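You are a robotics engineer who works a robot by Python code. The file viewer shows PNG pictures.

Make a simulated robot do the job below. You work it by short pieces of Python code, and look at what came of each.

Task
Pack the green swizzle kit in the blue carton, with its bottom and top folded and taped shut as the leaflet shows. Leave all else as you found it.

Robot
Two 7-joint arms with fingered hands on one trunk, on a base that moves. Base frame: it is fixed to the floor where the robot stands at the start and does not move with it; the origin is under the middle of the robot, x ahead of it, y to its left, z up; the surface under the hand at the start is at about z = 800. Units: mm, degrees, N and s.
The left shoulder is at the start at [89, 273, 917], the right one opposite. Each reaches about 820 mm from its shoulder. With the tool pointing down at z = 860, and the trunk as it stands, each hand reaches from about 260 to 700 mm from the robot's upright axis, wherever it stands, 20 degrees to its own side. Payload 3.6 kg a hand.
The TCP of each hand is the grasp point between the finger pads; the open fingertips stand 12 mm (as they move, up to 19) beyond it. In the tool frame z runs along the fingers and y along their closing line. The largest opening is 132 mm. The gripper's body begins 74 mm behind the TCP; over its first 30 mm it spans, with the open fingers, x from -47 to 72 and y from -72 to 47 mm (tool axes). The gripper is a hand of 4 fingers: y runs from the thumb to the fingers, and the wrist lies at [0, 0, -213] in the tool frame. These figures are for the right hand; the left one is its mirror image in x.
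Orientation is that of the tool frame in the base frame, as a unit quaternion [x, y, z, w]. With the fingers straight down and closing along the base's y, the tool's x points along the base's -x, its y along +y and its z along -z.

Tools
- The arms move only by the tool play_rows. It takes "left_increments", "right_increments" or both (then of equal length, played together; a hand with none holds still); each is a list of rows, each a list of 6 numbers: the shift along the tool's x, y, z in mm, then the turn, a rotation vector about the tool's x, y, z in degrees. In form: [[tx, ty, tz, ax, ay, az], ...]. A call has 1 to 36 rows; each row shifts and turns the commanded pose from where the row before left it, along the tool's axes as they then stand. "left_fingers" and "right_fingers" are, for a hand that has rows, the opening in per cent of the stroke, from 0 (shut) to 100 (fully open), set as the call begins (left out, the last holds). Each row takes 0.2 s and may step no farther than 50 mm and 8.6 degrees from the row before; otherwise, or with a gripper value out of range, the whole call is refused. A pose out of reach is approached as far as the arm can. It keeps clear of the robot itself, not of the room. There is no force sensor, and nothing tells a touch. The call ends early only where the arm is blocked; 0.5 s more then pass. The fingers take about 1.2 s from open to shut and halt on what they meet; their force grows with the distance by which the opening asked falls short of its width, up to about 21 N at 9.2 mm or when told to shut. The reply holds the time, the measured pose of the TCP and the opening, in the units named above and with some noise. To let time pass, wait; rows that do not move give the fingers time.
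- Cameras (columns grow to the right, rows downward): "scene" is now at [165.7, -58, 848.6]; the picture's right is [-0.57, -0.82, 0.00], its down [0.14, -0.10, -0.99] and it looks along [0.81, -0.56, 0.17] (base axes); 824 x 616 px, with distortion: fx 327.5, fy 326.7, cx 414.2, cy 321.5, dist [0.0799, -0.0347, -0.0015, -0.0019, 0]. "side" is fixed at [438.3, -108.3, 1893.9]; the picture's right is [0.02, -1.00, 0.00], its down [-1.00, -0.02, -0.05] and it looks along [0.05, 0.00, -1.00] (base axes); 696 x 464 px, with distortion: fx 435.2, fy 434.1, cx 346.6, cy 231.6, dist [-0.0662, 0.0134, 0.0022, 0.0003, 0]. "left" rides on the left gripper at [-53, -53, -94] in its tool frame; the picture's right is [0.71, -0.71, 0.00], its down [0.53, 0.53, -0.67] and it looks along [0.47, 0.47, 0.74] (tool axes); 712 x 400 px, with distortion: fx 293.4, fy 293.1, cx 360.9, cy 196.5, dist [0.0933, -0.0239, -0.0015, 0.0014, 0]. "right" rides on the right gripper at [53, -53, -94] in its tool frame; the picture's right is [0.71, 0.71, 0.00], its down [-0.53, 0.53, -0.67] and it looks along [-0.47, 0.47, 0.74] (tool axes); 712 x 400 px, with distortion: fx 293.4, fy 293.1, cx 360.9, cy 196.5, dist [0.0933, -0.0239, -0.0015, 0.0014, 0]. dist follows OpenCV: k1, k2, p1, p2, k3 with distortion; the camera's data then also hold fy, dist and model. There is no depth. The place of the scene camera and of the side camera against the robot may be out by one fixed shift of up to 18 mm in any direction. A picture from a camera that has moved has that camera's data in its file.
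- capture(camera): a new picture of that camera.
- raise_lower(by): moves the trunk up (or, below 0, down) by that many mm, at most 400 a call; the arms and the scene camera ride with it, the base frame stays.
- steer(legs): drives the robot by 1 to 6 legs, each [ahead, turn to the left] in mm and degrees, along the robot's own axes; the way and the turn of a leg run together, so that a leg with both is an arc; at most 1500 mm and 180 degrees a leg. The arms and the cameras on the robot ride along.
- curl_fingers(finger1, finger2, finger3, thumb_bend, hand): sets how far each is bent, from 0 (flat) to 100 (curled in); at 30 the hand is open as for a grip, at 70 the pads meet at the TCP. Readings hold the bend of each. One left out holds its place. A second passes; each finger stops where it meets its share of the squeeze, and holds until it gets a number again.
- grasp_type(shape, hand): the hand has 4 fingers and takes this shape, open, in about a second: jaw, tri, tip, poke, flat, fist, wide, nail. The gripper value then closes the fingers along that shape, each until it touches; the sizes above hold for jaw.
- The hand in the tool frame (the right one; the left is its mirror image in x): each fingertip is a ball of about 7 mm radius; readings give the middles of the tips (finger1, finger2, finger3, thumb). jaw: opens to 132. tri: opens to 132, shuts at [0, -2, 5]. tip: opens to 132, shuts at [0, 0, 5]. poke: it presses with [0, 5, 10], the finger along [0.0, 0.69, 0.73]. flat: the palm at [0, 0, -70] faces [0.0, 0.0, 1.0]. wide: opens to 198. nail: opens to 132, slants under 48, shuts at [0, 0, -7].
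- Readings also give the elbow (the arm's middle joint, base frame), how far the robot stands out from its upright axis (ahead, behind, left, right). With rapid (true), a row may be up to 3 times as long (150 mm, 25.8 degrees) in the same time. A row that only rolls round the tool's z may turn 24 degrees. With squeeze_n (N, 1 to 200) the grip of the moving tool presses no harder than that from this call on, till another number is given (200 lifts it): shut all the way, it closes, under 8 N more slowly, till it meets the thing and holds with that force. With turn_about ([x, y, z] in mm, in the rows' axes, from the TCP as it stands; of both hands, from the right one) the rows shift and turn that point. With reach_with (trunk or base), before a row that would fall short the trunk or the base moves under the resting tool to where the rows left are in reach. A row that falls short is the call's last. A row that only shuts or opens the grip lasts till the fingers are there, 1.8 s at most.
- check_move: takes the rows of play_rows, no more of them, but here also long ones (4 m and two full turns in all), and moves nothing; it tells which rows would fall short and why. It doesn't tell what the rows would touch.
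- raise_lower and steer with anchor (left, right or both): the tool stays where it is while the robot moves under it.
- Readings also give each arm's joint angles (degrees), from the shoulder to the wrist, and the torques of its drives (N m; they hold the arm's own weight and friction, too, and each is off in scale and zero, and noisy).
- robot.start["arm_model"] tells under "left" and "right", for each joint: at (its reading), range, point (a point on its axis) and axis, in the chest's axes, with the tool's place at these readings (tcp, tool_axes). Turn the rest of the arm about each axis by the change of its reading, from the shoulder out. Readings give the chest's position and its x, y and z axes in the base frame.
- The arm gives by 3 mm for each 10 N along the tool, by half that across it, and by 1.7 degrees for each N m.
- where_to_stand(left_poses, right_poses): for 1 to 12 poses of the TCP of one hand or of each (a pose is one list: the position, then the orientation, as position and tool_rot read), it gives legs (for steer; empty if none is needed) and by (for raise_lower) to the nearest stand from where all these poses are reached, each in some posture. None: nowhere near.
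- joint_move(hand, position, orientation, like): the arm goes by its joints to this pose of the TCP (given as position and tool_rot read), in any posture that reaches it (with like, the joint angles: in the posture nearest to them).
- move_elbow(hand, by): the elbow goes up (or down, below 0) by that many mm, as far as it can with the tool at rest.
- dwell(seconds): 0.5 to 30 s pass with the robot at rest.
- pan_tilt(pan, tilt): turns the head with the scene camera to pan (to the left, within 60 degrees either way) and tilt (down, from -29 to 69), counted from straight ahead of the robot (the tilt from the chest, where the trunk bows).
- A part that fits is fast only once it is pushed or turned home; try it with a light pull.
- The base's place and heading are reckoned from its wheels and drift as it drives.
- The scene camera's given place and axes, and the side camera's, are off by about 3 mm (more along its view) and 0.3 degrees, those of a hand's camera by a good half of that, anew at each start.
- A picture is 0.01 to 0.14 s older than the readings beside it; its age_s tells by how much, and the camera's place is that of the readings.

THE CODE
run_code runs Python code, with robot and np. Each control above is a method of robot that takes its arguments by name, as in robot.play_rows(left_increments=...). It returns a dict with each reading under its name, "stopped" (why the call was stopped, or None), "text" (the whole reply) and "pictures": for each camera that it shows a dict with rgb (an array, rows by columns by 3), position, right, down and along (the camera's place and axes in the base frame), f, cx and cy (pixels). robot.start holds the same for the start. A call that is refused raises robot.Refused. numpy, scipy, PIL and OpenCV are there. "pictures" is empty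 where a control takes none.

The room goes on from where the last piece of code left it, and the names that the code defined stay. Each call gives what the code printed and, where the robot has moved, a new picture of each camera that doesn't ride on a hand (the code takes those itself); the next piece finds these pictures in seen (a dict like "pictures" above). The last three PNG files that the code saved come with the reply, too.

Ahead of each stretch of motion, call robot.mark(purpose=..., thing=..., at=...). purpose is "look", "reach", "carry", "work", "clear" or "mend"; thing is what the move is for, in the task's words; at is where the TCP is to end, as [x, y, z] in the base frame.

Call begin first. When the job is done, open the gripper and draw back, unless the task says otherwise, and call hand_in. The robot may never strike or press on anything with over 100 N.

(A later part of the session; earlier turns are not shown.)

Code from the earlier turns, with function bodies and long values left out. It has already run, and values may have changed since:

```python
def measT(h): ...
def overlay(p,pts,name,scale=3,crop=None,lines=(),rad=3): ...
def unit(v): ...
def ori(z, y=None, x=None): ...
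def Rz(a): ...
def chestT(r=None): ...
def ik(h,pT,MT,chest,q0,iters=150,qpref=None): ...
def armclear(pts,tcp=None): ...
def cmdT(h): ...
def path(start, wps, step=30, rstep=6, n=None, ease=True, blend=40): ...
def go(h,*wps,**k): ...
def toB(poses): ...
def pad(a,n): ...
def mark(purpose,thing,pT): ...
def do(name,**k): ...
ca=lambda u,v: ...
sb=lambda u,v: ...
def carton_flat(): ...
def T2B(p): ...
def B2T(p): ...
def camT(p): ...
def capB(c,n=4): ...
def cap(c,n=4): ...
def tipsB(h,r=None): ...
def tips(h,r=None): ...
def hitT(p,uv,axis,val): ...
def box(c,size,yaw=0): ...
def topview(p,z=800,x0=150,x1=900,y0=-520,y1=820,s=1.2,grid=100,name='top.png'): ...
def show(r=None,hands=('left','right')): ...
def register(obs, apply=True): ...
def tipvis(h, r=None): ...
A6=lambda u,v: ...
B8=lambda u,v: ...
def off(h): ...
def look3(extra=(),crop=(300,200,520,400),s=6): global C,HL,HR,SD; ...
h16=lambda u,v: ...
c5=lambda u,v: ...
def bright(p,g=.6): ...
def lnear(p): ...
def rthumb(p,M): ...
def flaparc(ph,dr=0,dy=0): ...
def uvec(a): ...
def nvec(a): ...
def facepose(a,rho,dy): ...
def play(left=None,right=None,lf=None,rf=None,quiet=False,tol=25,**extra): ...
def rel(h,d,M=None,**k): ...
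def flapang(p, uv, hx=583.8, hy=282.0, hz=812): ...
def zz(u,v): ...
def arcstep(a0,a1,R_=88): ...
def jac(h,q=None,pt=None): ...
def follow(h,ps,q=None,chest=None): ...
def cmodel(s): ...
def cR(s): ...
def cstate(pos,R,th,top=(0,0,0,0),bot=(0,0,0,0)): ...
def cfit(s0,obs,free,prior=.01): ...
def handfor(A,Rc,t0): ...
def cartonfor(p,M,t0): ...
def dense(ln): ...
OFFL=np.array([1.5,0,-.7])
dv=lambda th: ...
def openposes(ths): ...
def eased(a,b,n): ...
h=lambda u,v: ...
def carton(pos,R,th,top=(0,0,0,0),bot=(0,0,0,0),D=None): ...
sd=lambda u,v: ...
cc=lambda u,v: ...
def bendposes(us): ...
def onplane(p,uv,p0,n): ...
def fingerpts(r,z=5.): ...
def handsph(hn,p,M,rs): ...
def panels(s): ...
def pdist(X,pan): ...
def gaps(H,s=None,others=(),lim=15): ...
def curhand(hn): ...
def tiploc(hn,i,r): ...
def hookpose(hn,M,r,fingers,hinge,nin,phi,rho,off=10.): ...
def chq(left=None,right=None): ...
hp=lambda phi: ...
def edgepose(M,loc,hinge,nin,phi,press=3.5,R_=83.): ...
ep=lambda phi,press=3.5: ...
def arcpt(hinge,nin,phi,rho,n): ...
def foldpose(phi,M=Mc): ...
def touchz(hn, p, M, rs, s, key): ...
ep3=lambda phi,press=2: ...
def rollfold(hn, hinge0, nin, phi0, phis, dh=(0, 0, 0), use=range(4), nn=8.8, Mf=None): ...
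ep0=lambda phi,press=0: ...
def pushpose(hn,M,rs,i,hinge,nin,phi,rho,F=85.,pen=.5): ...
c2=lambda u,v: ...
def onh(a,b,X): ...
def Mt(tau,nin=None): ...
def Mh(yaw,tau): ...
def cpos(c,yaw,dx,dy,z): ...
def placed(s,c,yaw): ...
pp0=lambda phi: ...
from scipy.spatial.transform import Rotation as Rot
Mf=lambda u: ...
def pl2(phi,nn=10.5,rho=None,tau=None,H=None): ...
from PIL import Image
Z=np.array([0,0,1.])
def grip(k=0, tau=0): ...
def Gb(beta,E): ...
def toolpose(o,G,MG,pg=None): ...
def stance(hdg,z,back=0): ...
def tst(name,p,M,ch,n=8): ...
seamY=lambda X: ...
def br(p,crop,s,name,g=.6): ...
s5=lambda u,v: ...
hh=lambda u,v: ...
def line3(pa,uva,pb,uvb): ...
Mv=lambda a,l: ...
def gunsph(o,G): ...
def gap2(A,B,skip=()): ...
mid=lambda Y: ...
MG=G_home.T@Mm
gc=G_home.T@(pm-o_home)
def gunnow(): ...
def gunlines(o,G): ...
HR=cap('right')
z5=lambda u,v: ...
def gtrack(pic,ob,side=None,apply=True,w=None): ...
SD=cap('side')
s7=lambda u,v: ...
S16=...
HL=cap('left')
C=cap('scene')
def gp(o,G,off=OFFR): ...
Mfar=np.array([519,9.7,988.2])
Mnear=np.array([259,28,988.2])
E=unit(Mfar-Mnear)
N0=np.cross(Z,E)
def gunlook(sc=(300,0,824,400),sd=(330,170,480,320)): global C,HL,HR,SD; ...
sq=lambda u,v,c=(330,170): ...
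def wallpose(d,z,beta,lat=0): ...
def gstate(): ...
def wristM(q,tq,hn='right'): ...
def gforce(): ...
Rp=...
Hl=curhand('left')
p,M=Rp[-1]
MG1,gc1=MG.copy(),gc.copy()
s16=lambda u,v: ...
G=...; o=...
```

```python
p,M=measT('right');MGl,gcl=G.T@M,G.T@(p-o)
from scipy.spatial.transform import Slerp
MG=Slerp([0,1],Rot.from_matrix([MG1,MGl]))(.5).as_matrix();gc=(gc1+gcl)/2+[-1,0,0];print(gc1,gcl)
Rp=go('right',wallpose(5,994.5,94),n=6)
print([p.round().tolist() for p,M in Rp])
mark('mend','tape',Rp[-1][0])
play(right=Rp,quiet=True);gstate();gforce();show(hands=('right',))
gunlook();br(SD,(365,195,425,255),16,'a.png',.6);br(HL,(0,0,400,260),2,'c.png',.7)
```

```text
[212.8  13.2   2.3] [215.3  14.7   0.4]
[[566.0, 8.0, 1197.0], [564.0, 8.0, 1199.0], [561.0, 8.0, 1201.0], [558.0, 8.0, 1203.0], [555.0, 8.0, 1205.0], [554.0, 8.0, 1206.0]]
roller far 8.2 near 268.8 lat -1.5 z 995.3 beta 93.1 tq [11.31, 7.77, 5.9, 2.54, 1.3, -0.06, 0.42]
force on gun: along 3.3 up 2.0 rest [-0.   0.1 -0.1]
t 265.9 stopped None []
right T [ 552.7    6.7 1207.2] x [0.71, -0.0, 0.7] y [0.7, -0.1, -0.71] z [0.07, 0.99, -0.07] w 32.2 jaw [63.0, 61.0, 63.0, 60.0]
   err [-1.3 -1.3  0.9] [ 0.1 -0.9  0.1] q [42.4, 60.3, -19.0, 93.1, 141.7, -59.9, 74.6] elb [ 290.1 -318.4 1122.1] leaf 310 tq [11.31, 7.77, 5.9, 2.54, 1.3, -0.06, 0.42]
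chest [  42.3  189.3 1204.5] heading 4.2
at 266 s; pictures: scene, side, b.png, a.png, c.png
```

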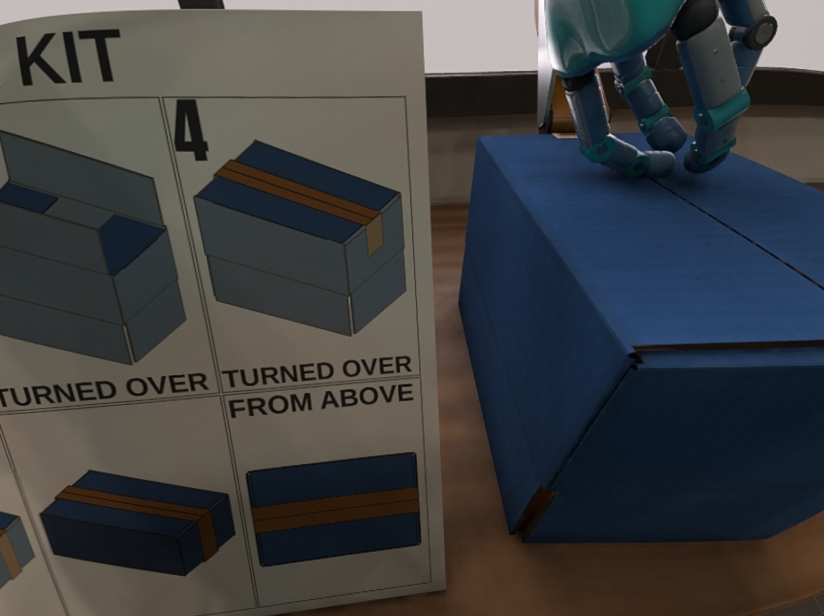

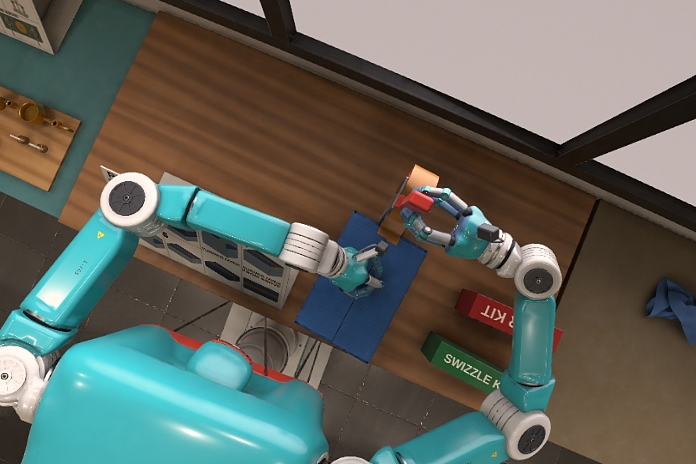

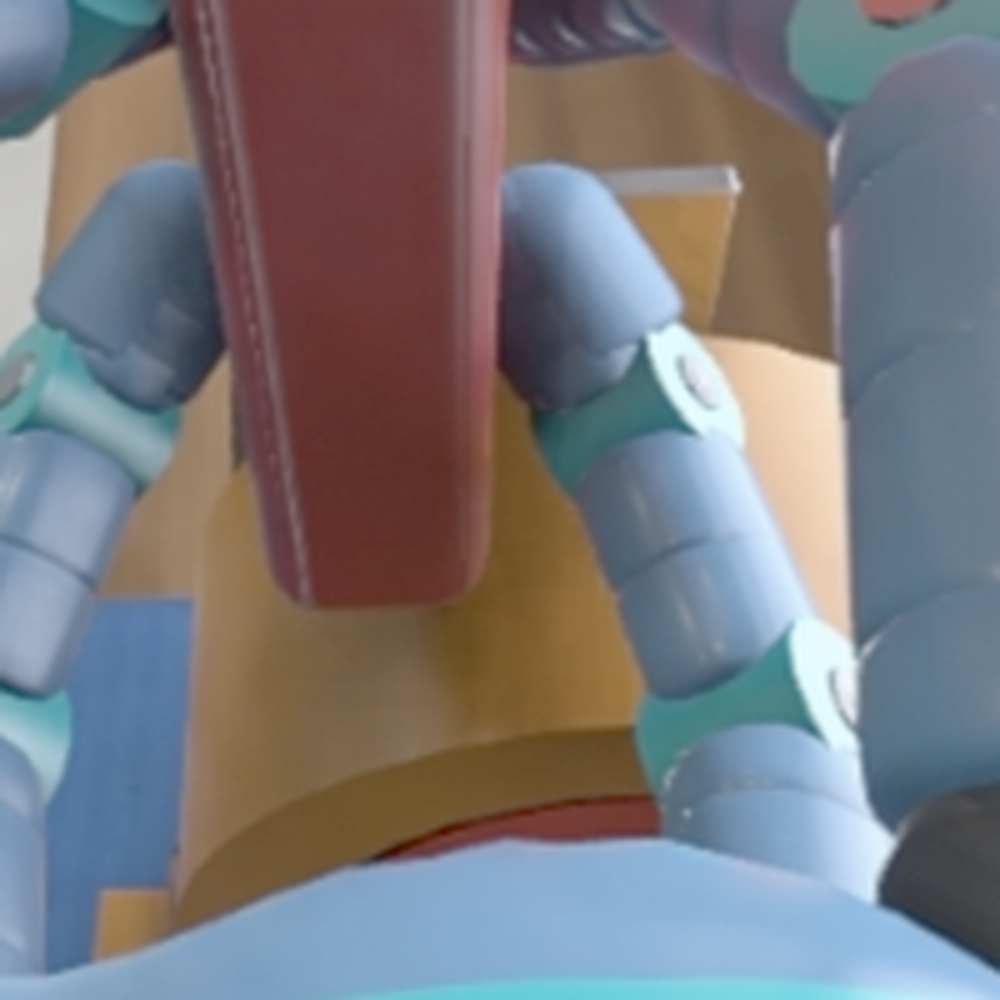

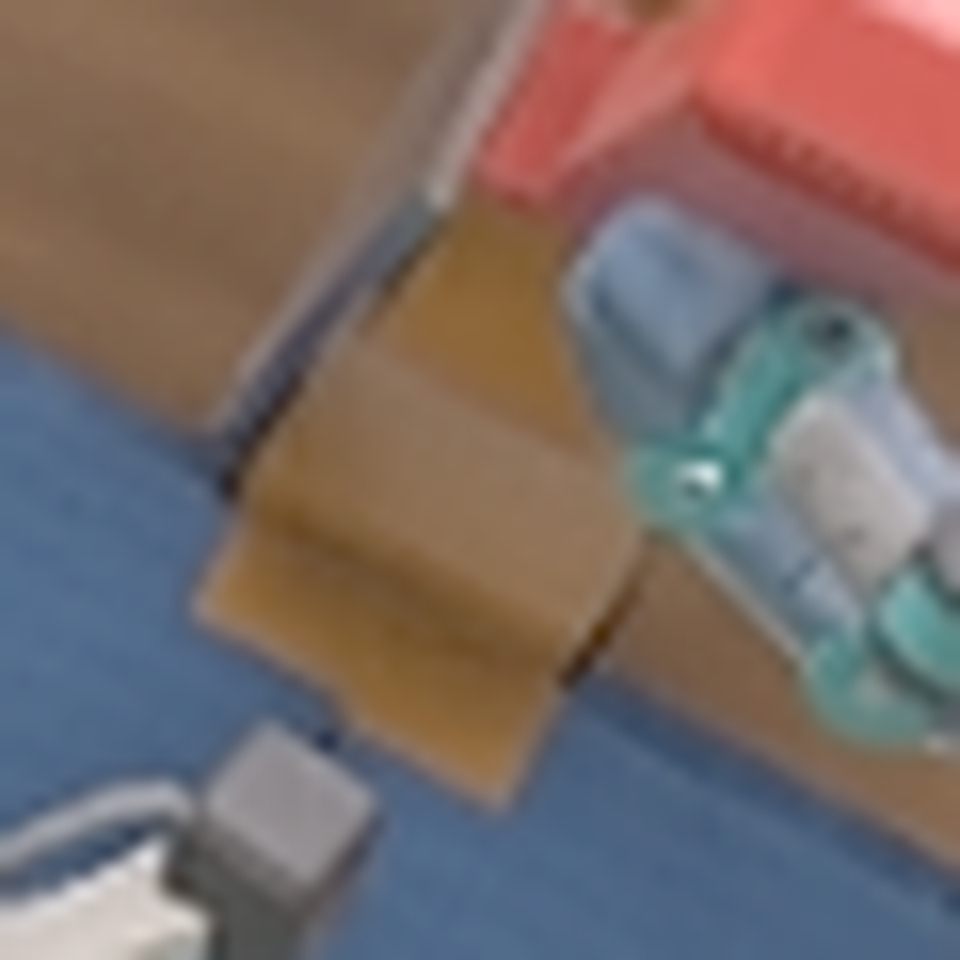

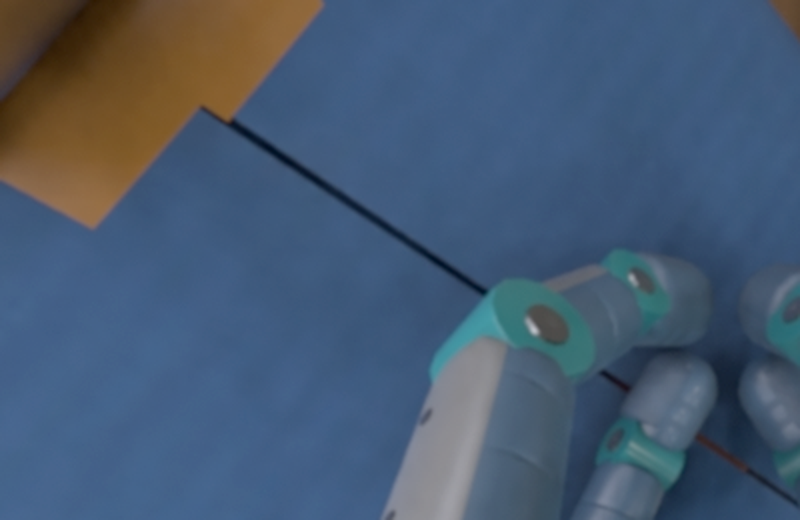

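```python
Rp=[wallpose(d,z,b,1) for d,z,b in ((3.5,998,93),(0,1000.5,92),(-5,1001,91),(-12,1000.5,90),(-19,1000,90),(-24,999.5,90))]
Hl=curhand('left');p,M=Rp[-1];G=M@MG.T;print(gap2(gunsph(p-G@gc,G),Hl),gap2(handsph('right',p,M,20),Hl))
mark('work','tape',Rp[-1][0])
play(right=Rp,quiet=True);gstate();gforce();show(hands=('right',))
gunlook();br(SD,(355,195,425,265),14,'a.png',.6);br(HL,(0,0,400,260),2,'c.png',.7)
```

```text
(2.2, 'roll', 'cam') (41.7, 'f3.3', 'cam')
roller far -25.0 near 235.6 lat 2.0 z 1000.7 beta 90.1 tq [8.18, 8.52, 4.0, 1.51, -0.07, -0.3, -0.1]
force on gun: along 1.3 up 7.9 rest [ 0.   0.1 -0.1]
t 267.6 stopped None []
right T [ 508.6   13.  1213.7] x [0.67, -0.01, 0.74] y [0.73, -0.11, -0.67] z [0.08, 0.99, -0.07] w 31.9 jaw [63.0, 62.0, 62.0, 60.0]
   err [-1.7  0.9  0.9] [ 0.2  0.1 -0.2] q [35.9, 64.0, -14.4, 104.7, 141.6, -54.5, 75.7] elb [ 265.1 -341.1 1120.5] leaf 290 tq [8.18, 8.52, 4.0, 1.51, -0.07, -0.3, -0.1]
chest [  40.7  189.1 1202.8] heading 4.2
at 268 s; pictures: scene, side, b.png, a.png, c.png
```

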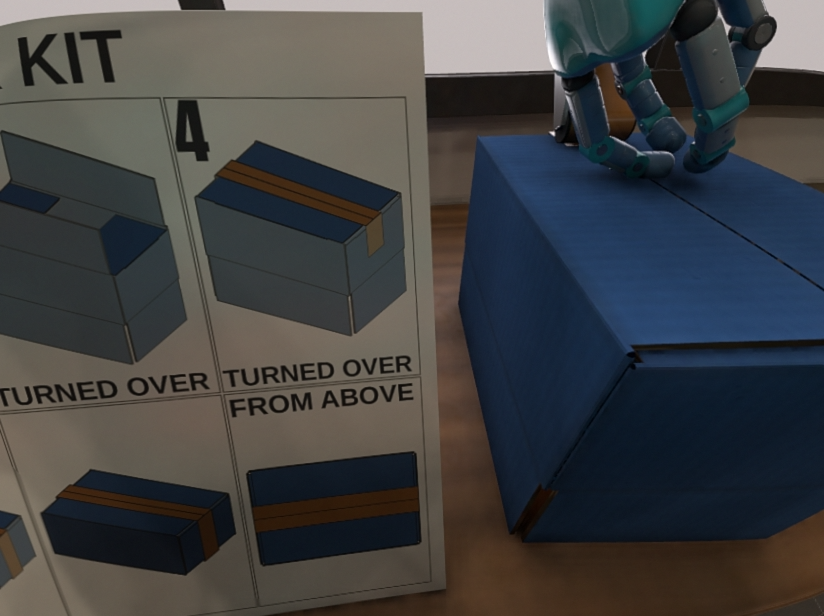

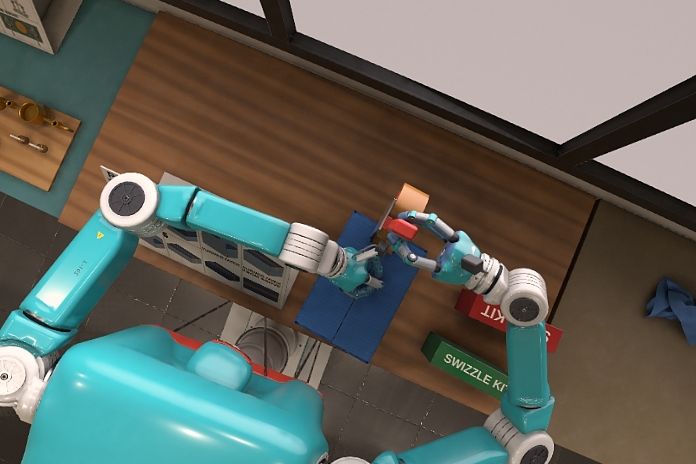

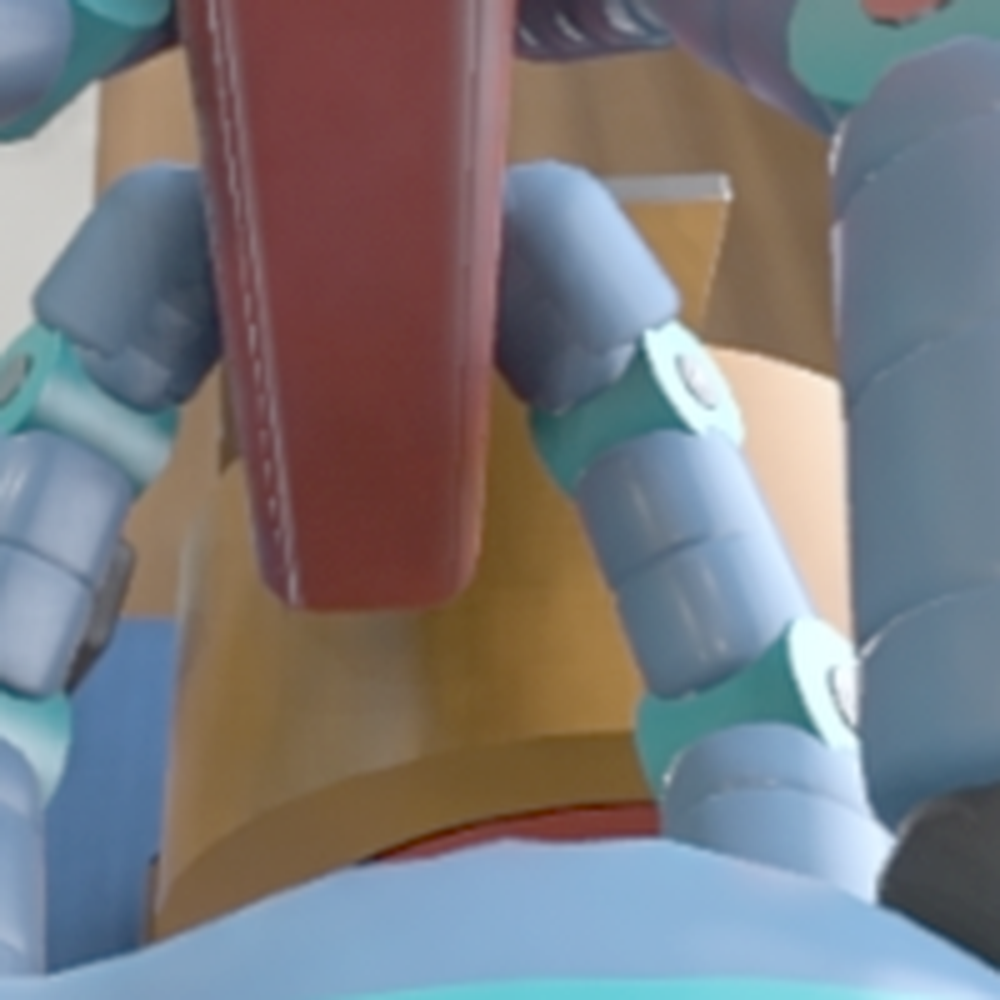

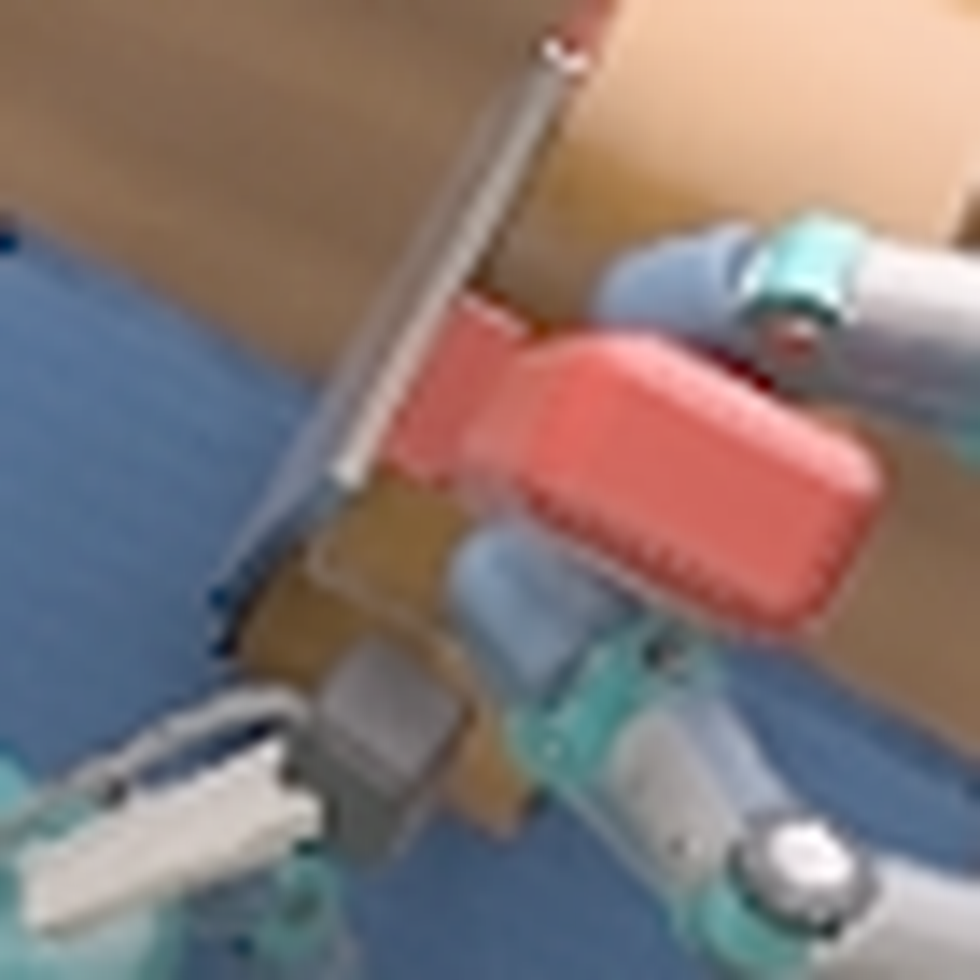

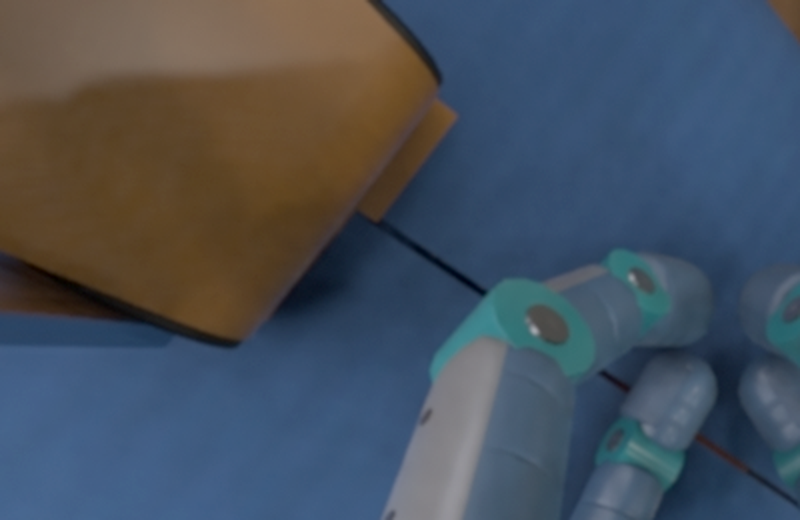

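```python
o,G=gtrack(HR,{'plate':z5(730,197),'hl':z5(286,608),'hr':z5(450,608),'roller':z5(150,858),'apex':z5(600,733)});gstate()
print(cmdT('right')[0]-wallpose(-24,999.5,90,1)[0])
ML2=ori(unit([.22,-.54,-.81]),x=-E)
tp2=Mnear+90*E+71*N0;tp2[2]=998.3
pL2=tp2-ML2@tiploc('left',1,13)
H2_=handsph('left',pL2,ML2,13);print(pL2,pL2-213*ML2[:,2],gaps(H2_,S16,lim=6))
for d in (-120,-170,-220,-260):
    print(d,[gap2(gunsph(Mfar+d*E+14*Z,Gb(b,E)),H2_) for b in (80,60,45)])
pc,Mc=cmdT('left');pm,Mm=measT('left')
Lp=path((pc,Mc),[(pm+[-6,6,12],Mc),(pL2+[6,-10,14],ML2),(pL2-OFFL*[1,1,0]-[0,0,9],ML2)],n=9,blend=10)
print(chq(left=Lp),[p.round().tolist() for p,M in Lp]);F=follow('left',Lp);print(F[-1][0].round(),F[-1][3])
cB=(chestT()[0]-240*(Rz(4.2)@np.array([1.,0,0])),chestT()[1]);o_=ik('left',*Lp[-1],cB,F[-1][0]);print(o_[0].round(),o_[1],armclear(o_[2],pL2))
Rp=[wallpose(d,999.5,b,1) for d,b in zip(np.linspace(-24,-125,11)[1:],np.linspace(90,72,11)[1:])]
F=follow('right',Rp);print(F[-1][0].round(),Rp[-1][0]);o_=ik('right',*Rp[-1],cB,F[-1][0]);print(o_[0].round(),o_[1])
for d,z,b in ((-200,1000,60),(-255,1000,45),(-272,985,42),(-272,937,42),(-275,937,65)):
    o_=ik('right',*wallpose(d,z,b),cB,o_[0]);e_=Mfar+d*E+(z-988)*Z+Gb(b,E)@[297,6,0];print(d,z,b,o_[0].round(),round(o_[1],1),'end',e_.round(),'elb',o_[2][3].round())
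print(cB[0])
```

```text
in hand rot [ 0.8  3.4 -2.2] shift [ 0.5 -0.8  0.5] res [ 0.6  0.4 -0.7  0.9  0.3  0.1 -0.1 -0.   0.2 -1.3]
roller far -29.8 near 230.9 lat 1.7 z 1001.1 beta 91.3 tq [8.18, 8.52, 4.0, 1.51, -0.07, -0.3, -0.1]
[-0.5  0.8  0. ]
[ 351.9   84.3 1009.4] [ 304.9  199.6 1182.3] {'W2': (2.3, 'f2.1'), 't2': (0.1, 'f2.0'), 't3': (3.8, 'f2.0'), 'leaf': (20.8, 'f2.4')}
-120 [(23.9, 'plate', 'cam'), (12.9, 'hub', 'cam'), (10.6, 'plate', 'f4.4')]
-170 [(9.5, 'plate', 'f4.2'), (5.9, 'plate', 'f4.2'), (6.7, 'plate', 'f4.2')]
-220 [(9.5, 'plate', 'f4.4'), (17.8, 'plate', 'f4.4'), (30.8, 'blade', 'f3.2')]
-260 [(22.2, 'plate', 'f4.4'), (42.6, 'blade', 'f3.4'), (45.5, 'blade', 'f3.4')]
every row is in reach [[410.0, 4.0, 1005.0], [405.0, 9.0, 1016.0], [396.0, 22.0, 1020.0], [386.0, 36.0, 1021.0], [376.0, 50.0, 1022.0], [366.0, 64.0, 1023.0], [357.0, 76.0, 1019.0], [352.0, 82.0, 1007.0], [350.0, 84.0, 1000.0]]
[  87.   20.  -80.  116. -123.   59.   29.] 63.819459977674306
[ 88.  14. -76.  61. -85.  50. -33.] 0.007967555593813517 65.4135882423838
[  3.  69.  11. 140. 138. -41.  67.] [ 343.7   23.  1206.9]
[ 47.  53. -21.  88. 135. -59.  55.] 0.01656559697789948
-200 1000 60 [ 28.  61. -12. 118. 132. -45.  52.] 0.0 end [ 177.   34. 1260.] elb [   2. -354. 1086.]
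-255 1000 45 [  8.  62.  -3. 139. 125. -37.  41.] 0.0 end [  59.   42. 1214.] elb [ -78. -377. 1063.]
-272 985 42 [  1.  60.  -3. 143. 122. -37.  35.] 0.0 end [  32.   44. 1188.] elb [-108. -376. 1048.]
-272 937 42 [ -4.  55.  -7. 139. 120. -40.  26.] 0.1 end [  32.   44. 1140.] elb [-132. -361. 1019.]
-275 937 65 [ 14.  62. -11. 129. 130. -40.  51.] 0.1 end [ 125.   37. 1209.] elb [ -54. -369. 1064.]
[-198.6  171.5 1202.8]
at 268 s; pictures: scene, side
```

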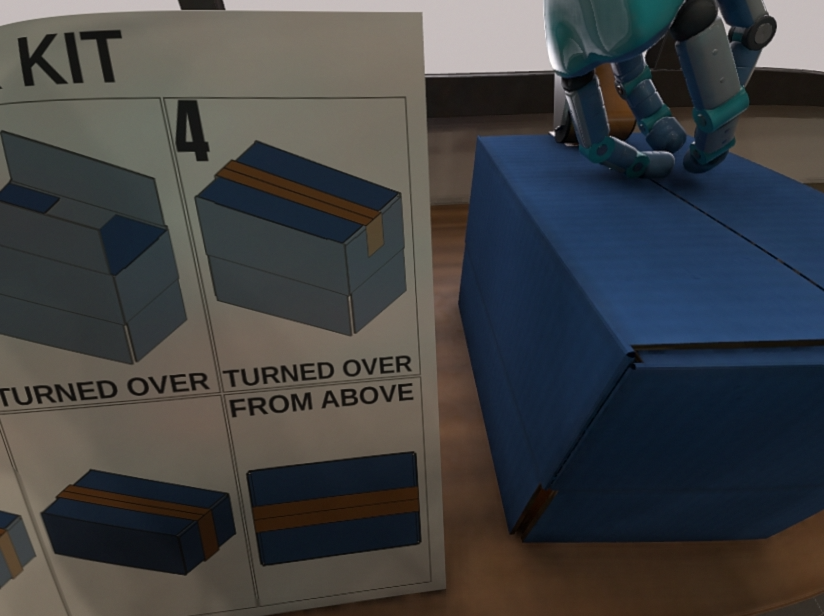

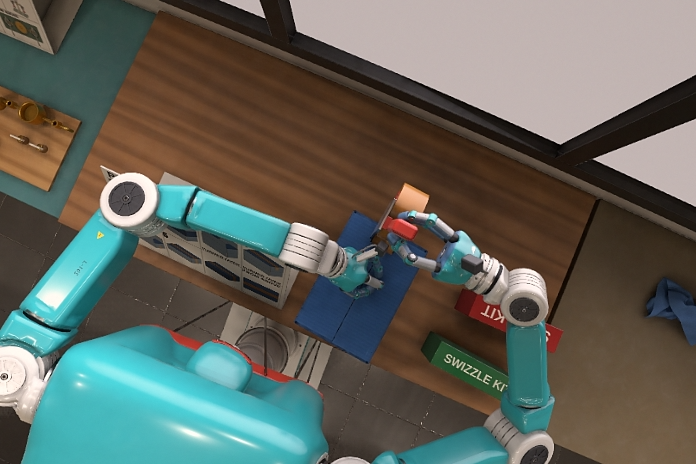

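```python
tp2=Mnear+90*E+75*N0;tp2[2]=998.3;pL2=tp2-ML2@tiploc('left',1,13)
Lp=path((pc,Mc),[(pm+[-6,6,12],Mc),(pL2+[6,-10,14],ML2),(pL2-OFFL*[1,1,0]-[0,0,8],ML2)],n=9,blend=10)
cur=cmdT('right')
u=np.array([.04,.12,.23,.35,.48,.61,.74,.86,.95,1])
Rp=[cur]*5+[wallpose(-29-79*x,1000,91-13*x,1) for x in u]
print(chq(left=pad(Lp,len(Rp)),right=Rp))
for (p,M),(q,N) in zip(pad(Lp,len(Rp)),Rp):
    G=N@MG.T;H_=handsph('left',p,M,13);print(gap2(gunsph(q-G@gc,G),H_)[0],gap2(handsph('right',q,N,20),H_)[0],end=' | ')
mark('work','tape',Rp[-1][0])
play(left=Lp,right=Rp);gstate();gforce()
gunlook();br(SD,(290,195,440,375),6,'a.png',.7);br(HL,(0,0,712,400),1.5,'c.png',.7)
```

```text
every row is in reach
2.5 44.7 | 11.3 37.8 | 25.4 44.3 | 43.6 57.9 | 62.9 73.9 | 78.2 87.6 | 86.5 97.2 | 82.3 100.2 | 74.3 97.0 | 63.7 88.3 | 53.7 80.7 | 45.0 74.9 | 37.5 71.4 | 32.5 70.2 | 30.3 70.1 | t 271.1 stopped None []
left T [ 352.1   88.9 1003.6] x [-0.97, -0.07, -0.22] y [0.06, 0.84, -0.55] z [0.22, -0.54, -0.81] w 11.9 jaw [66.0, 70.0, 67.0, 67.0]
   err [1.4 0.6 2.2] [-0.2 -0.2  0. ] q [86.1, 20.3, -78.9, 117.5, -123.0, 60.5, 28.1] elb [ 376.   480.8 1200.1] leaf 62 tq [9.1, 2.2, 0.98, 0.23, 0.77, 0.66, 0.03]
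right T [ 381.3   20.1 1213.6] x [0.48, 0.01, 0.88] y [0.87, -0.12, -0.48] z [0.1, 0.99, -0.06] w 33.0 jaw [63.0, 62.0, 62.0, 60.0]
   err [-1.2 -0.2  1.9] [-0.1 -0.3 -0.2] q [11.3, 71.2, 4.7, 133.3, 141.3, -42.2, 70.0] elb [ 170.4 -379.9 1118.1] leaf 264 tq [4.1, 9.09, 3.59, 0.86, 0.13, -0.06, 0.14]
chest [  41.7  188.  1202.8] heading 4.2
roller far -106.8 near 153.8 lat -0.3 z 1002.4 beta 77.7 tq [4.1, 9.09, 3.59, 0.86, 0.13, -0.06, 0.14]
force on gun: along 0.7 up 7.1 rest [ 0.  0. -0.]
at 271 s; pictures: scene, side, b.png, a.png, c.png
```

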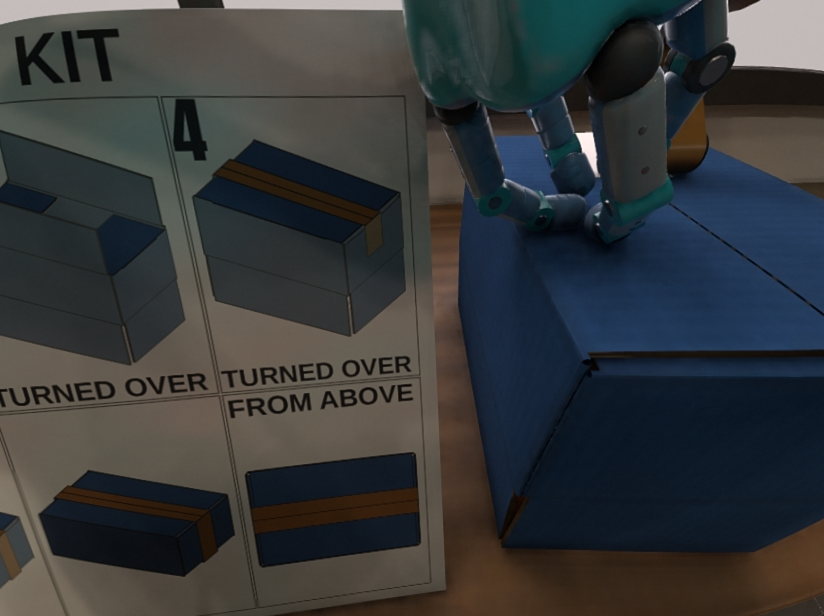

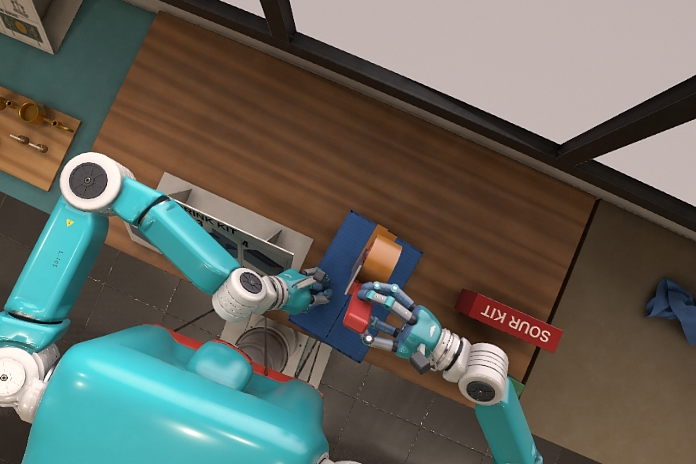

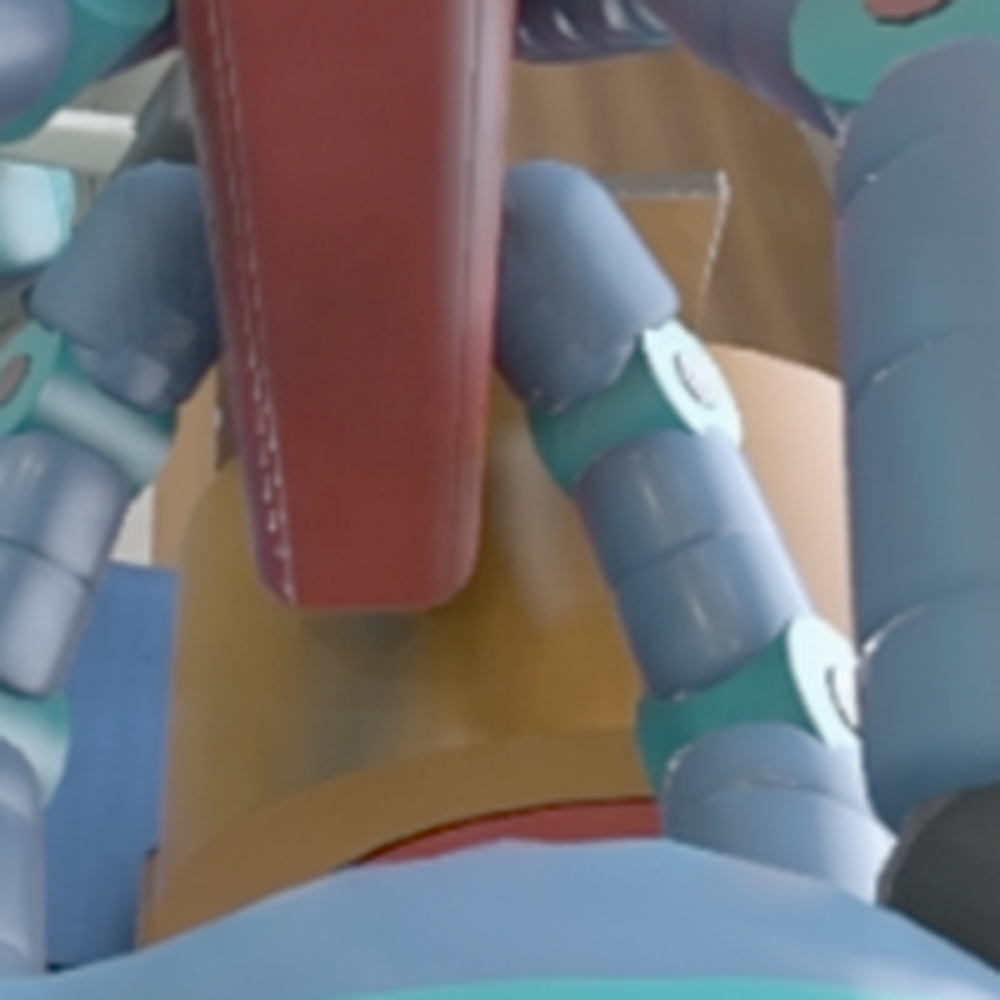

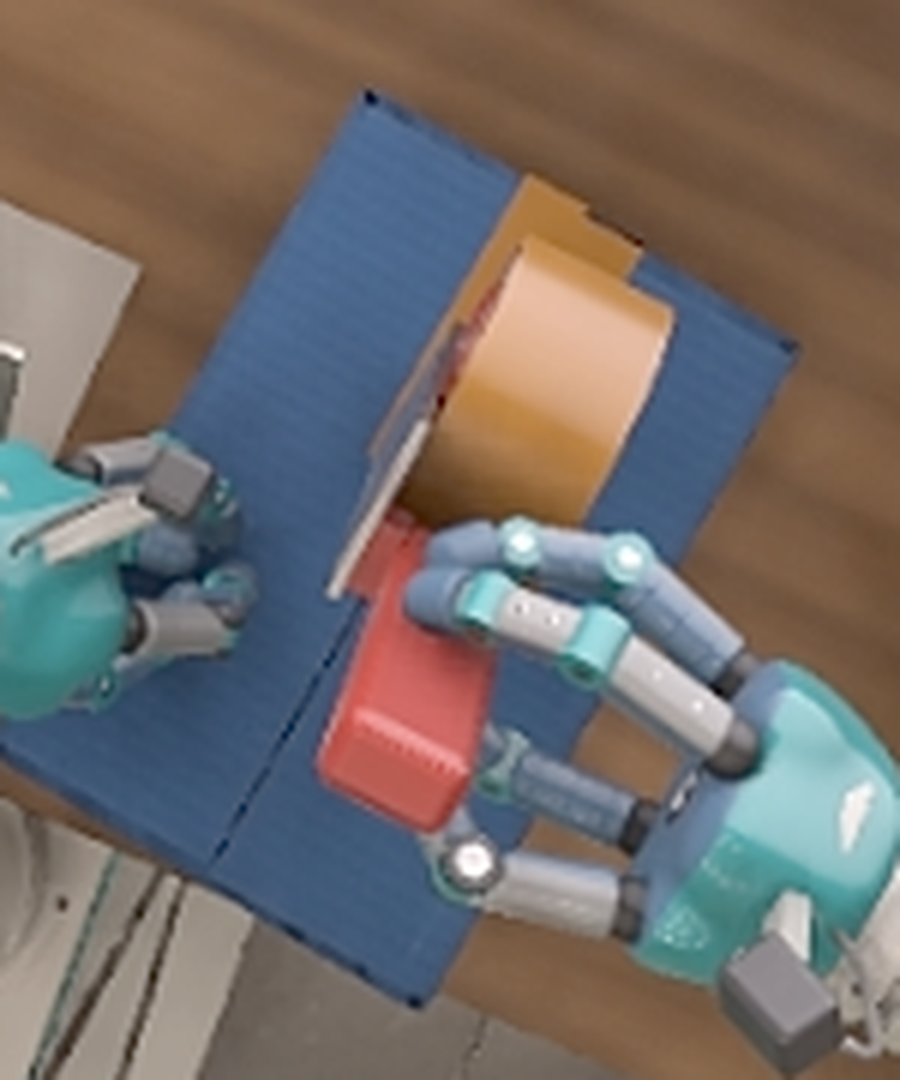

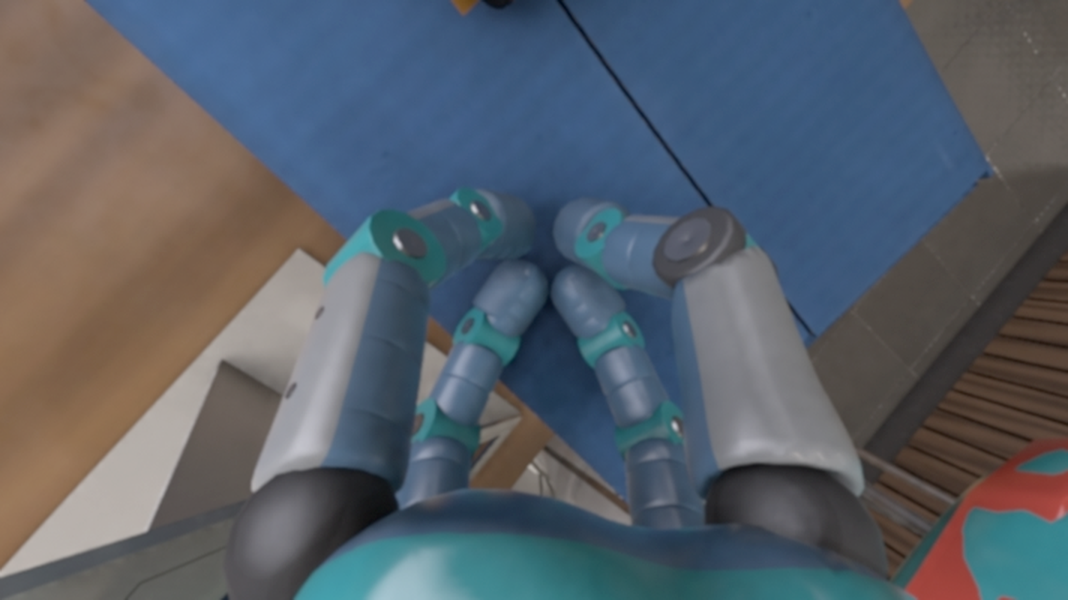

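```python
s6=lambda u,v:(290+u/6-.42,195+v/6-.42)
s=dict(S16)
S17=cfit(s,[(SD,'Ct',s6(370,98)),(SD,'Bt',s6(790,347)),(SD,'At',s6(412,1000)),(C,'Dt',(587,364)),(HL,'At',np.array([986,176])/1.5),(HL,'t0a',np.array([815,337])/1.5),(C,'b3a',(503,546)),(C,'b3b',(757,551))],['x','y','rz','th','rx','b3'])
P,l=cmodel(S17);print((P['Bt']+P['Ct'])/2,(P['At']+P['Dt'])/2)
print([onplane(HL,np.array(uv)/1.5,[0,0,990],Z).round(1) for uv in ((560,2),(708,203),(812,335))],gunnow()[0],tips('left'))
overlay(C,tips('left'),'c.png',1.6,lines=l);overlay(HL,tips('left'),'b.png',1.5,lines=l+gunlines(*gunnow()))
```

```text
{'x': 245.2, 'y': -43.0, 'rz': -1.6, 'th': 89.2, 'rx': -0.8, 'b3': -1.5}
res [('Ct', [-0.4, -0.4]), ('Bt', [0.3, -0.4]), ('At', [0.9, 1.0]), ('Dt', [1.2, -0.4]), ('At', [-1.1, 2.2]), ('t0a', [-3.9, 0.2]), ('b3a', [0.5, -0.1]), ('b3b', [0.2, -0.1])]
axes [[0.995, -0.103, 0.001], [0.103, 0.995, -0.014], [0.0, 0.014, 1.0]]
[514.2  14.5 987.4] [255.1  41.3 987.1]
[array([394.6,  28.5, 990. ]), array([322.1,  35.4, 990. ]), array([259.4,  41.2, 990. ])] [ 412.4   16.9 1002.4] [[ 367.5   86.5 1001.8]
 [ 353.8   94.3  995.9]
 [ 340.8   85.8  996.3]
 [ 352.4   75.  1007.2]]
at 271 s; pictures: c.png, b.png
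```

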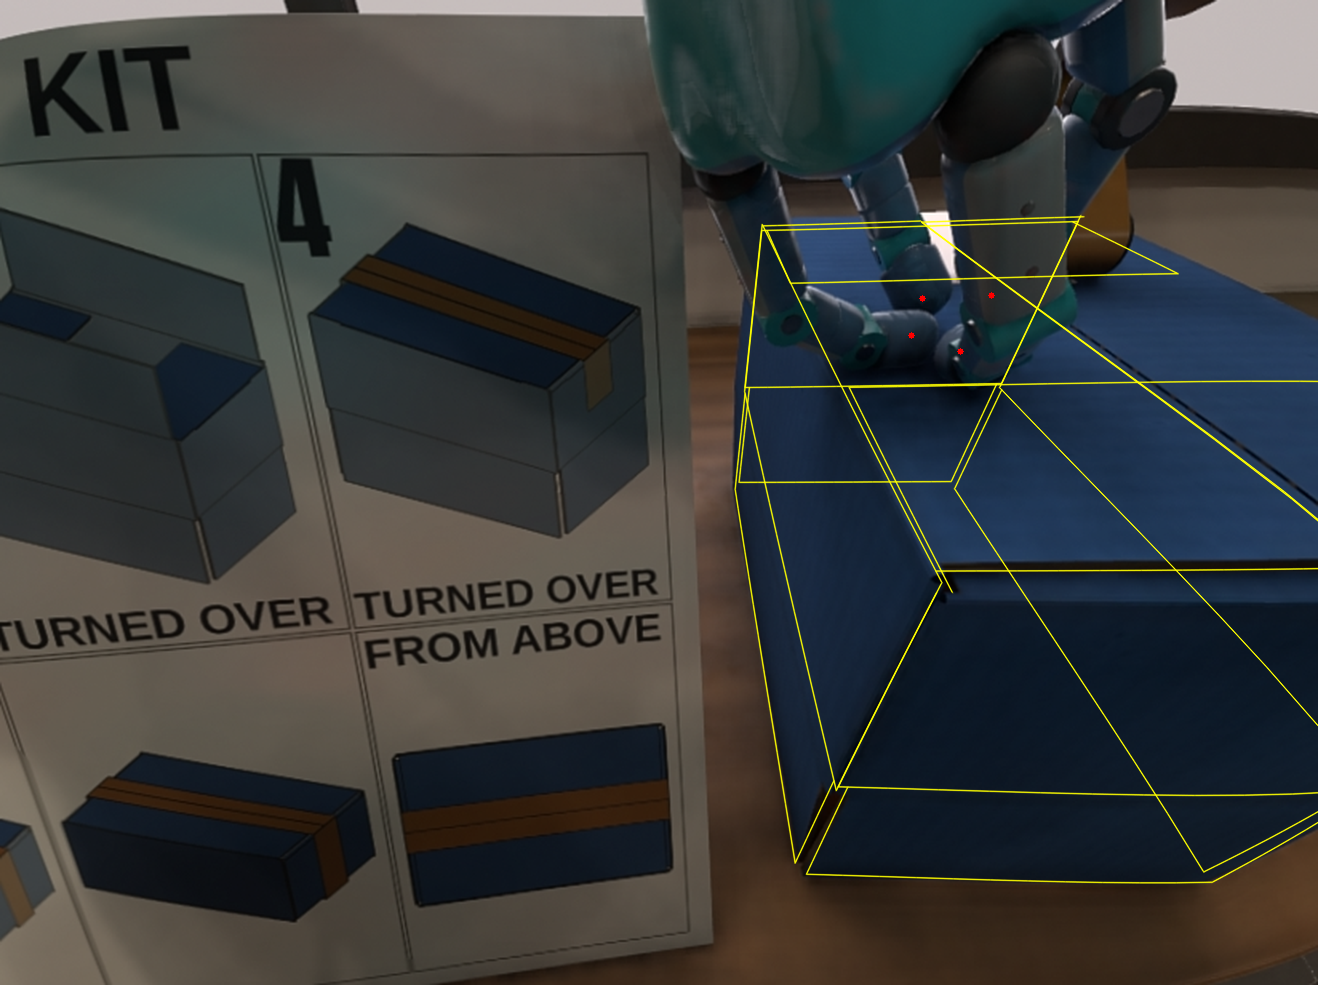

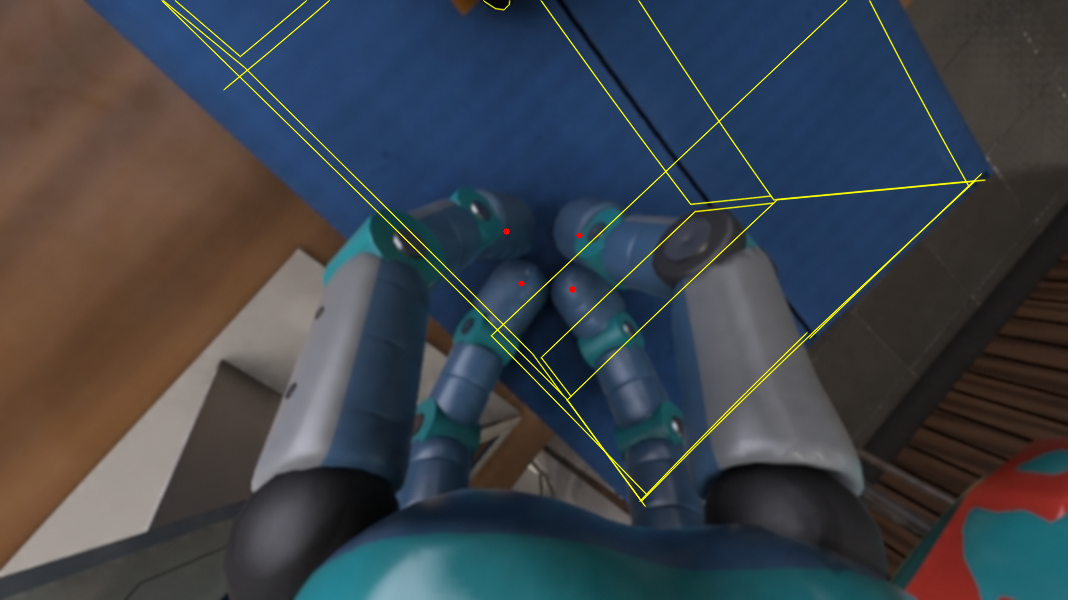

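```python
before={hn:(measT(hn),cmdT(hn)) for hn in ('left','right')};SDb=cap('side');Cb=C;HLb=cap('left')
mark('work','tape',measT('right')[0])
r=do('steer',legs=[[-280,0]],anchor='both');show();print(r['text'][-300:]);gforce()
SD=cap('side');HL=cap('left');C=cap('scene')
im=np.hstack([SDb['rgb'][195:375,270:450],SD['rgb'][195:375,270:450]]);Image.fromarray(im.astype(np.uint8)).resize((1440,720),Image.LANCZOS).save('a.png');br(HL,(0,0,712,400),1.5,'c.png',.7)
```

```text
t 277.9 stopped None []
left T [ 352.6   88.5 1007.2] x [-0.97, -0.07, -0.22] y [0.06, 0.84, -0.54] z [0.22, -0.54, -0.81] w 12.4 jaw [66.0, 66.0, 66.0, 66.0]
   err [1.9 0.2 5.8] [ 0.1 -0.2 -0. ] q [87.2, 8.1, -69.5, 44.6, -83.4, 55.1, -46.0] elb [  94.7  396.3 1193.8] leaf 63 tq [8.38, 3.09, -0.84, -1.19, -0.69, 0.89, 0.06]
right T [ 382.6   18.6 1212.1] x [0.49, 0.01, 0.87] y [0.87, -0.11, -0.49] z [0.1, 0.99, -0.06] w 33.0 jaw [63.0, 62.0, 62.0, 60.0]
   err [ 0.  -1.7  0.4] [0.1 0.1 0.2] q [60.7, 44.8, -24.0, 61.2, 134.5, -70.2, 52.3] elb [  92.9 -249.8 1140.5] leaf 265 tq [14.16, 7.28, 4.11, 2.63, 0.33, 0.23, -0.04]
chest [-235.5  166.8 1203.4] heading 4.0
140.5]
trunk travel left (down, up): [-481.0, 195.0]
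robot x, y, heading: [-159.6, 259.1, -19.7]
stands out: [655.0, 254.0, 351.0, 517.0]
chest position: [-157.2, 256.1, 1203.4]
chest axes: [[0.9429, -0.3329, -0.013], [0.3329, 0.943, -0.0002], [0.0123, -0.0041, 0.9999]]
head pan, tilt: [-10.0, 42.0]
force on gun: along 0.2 up 5.0 rest [ 0.  0. -0.]
at 278 s; pictures: scene, side, a.png, c.png
```

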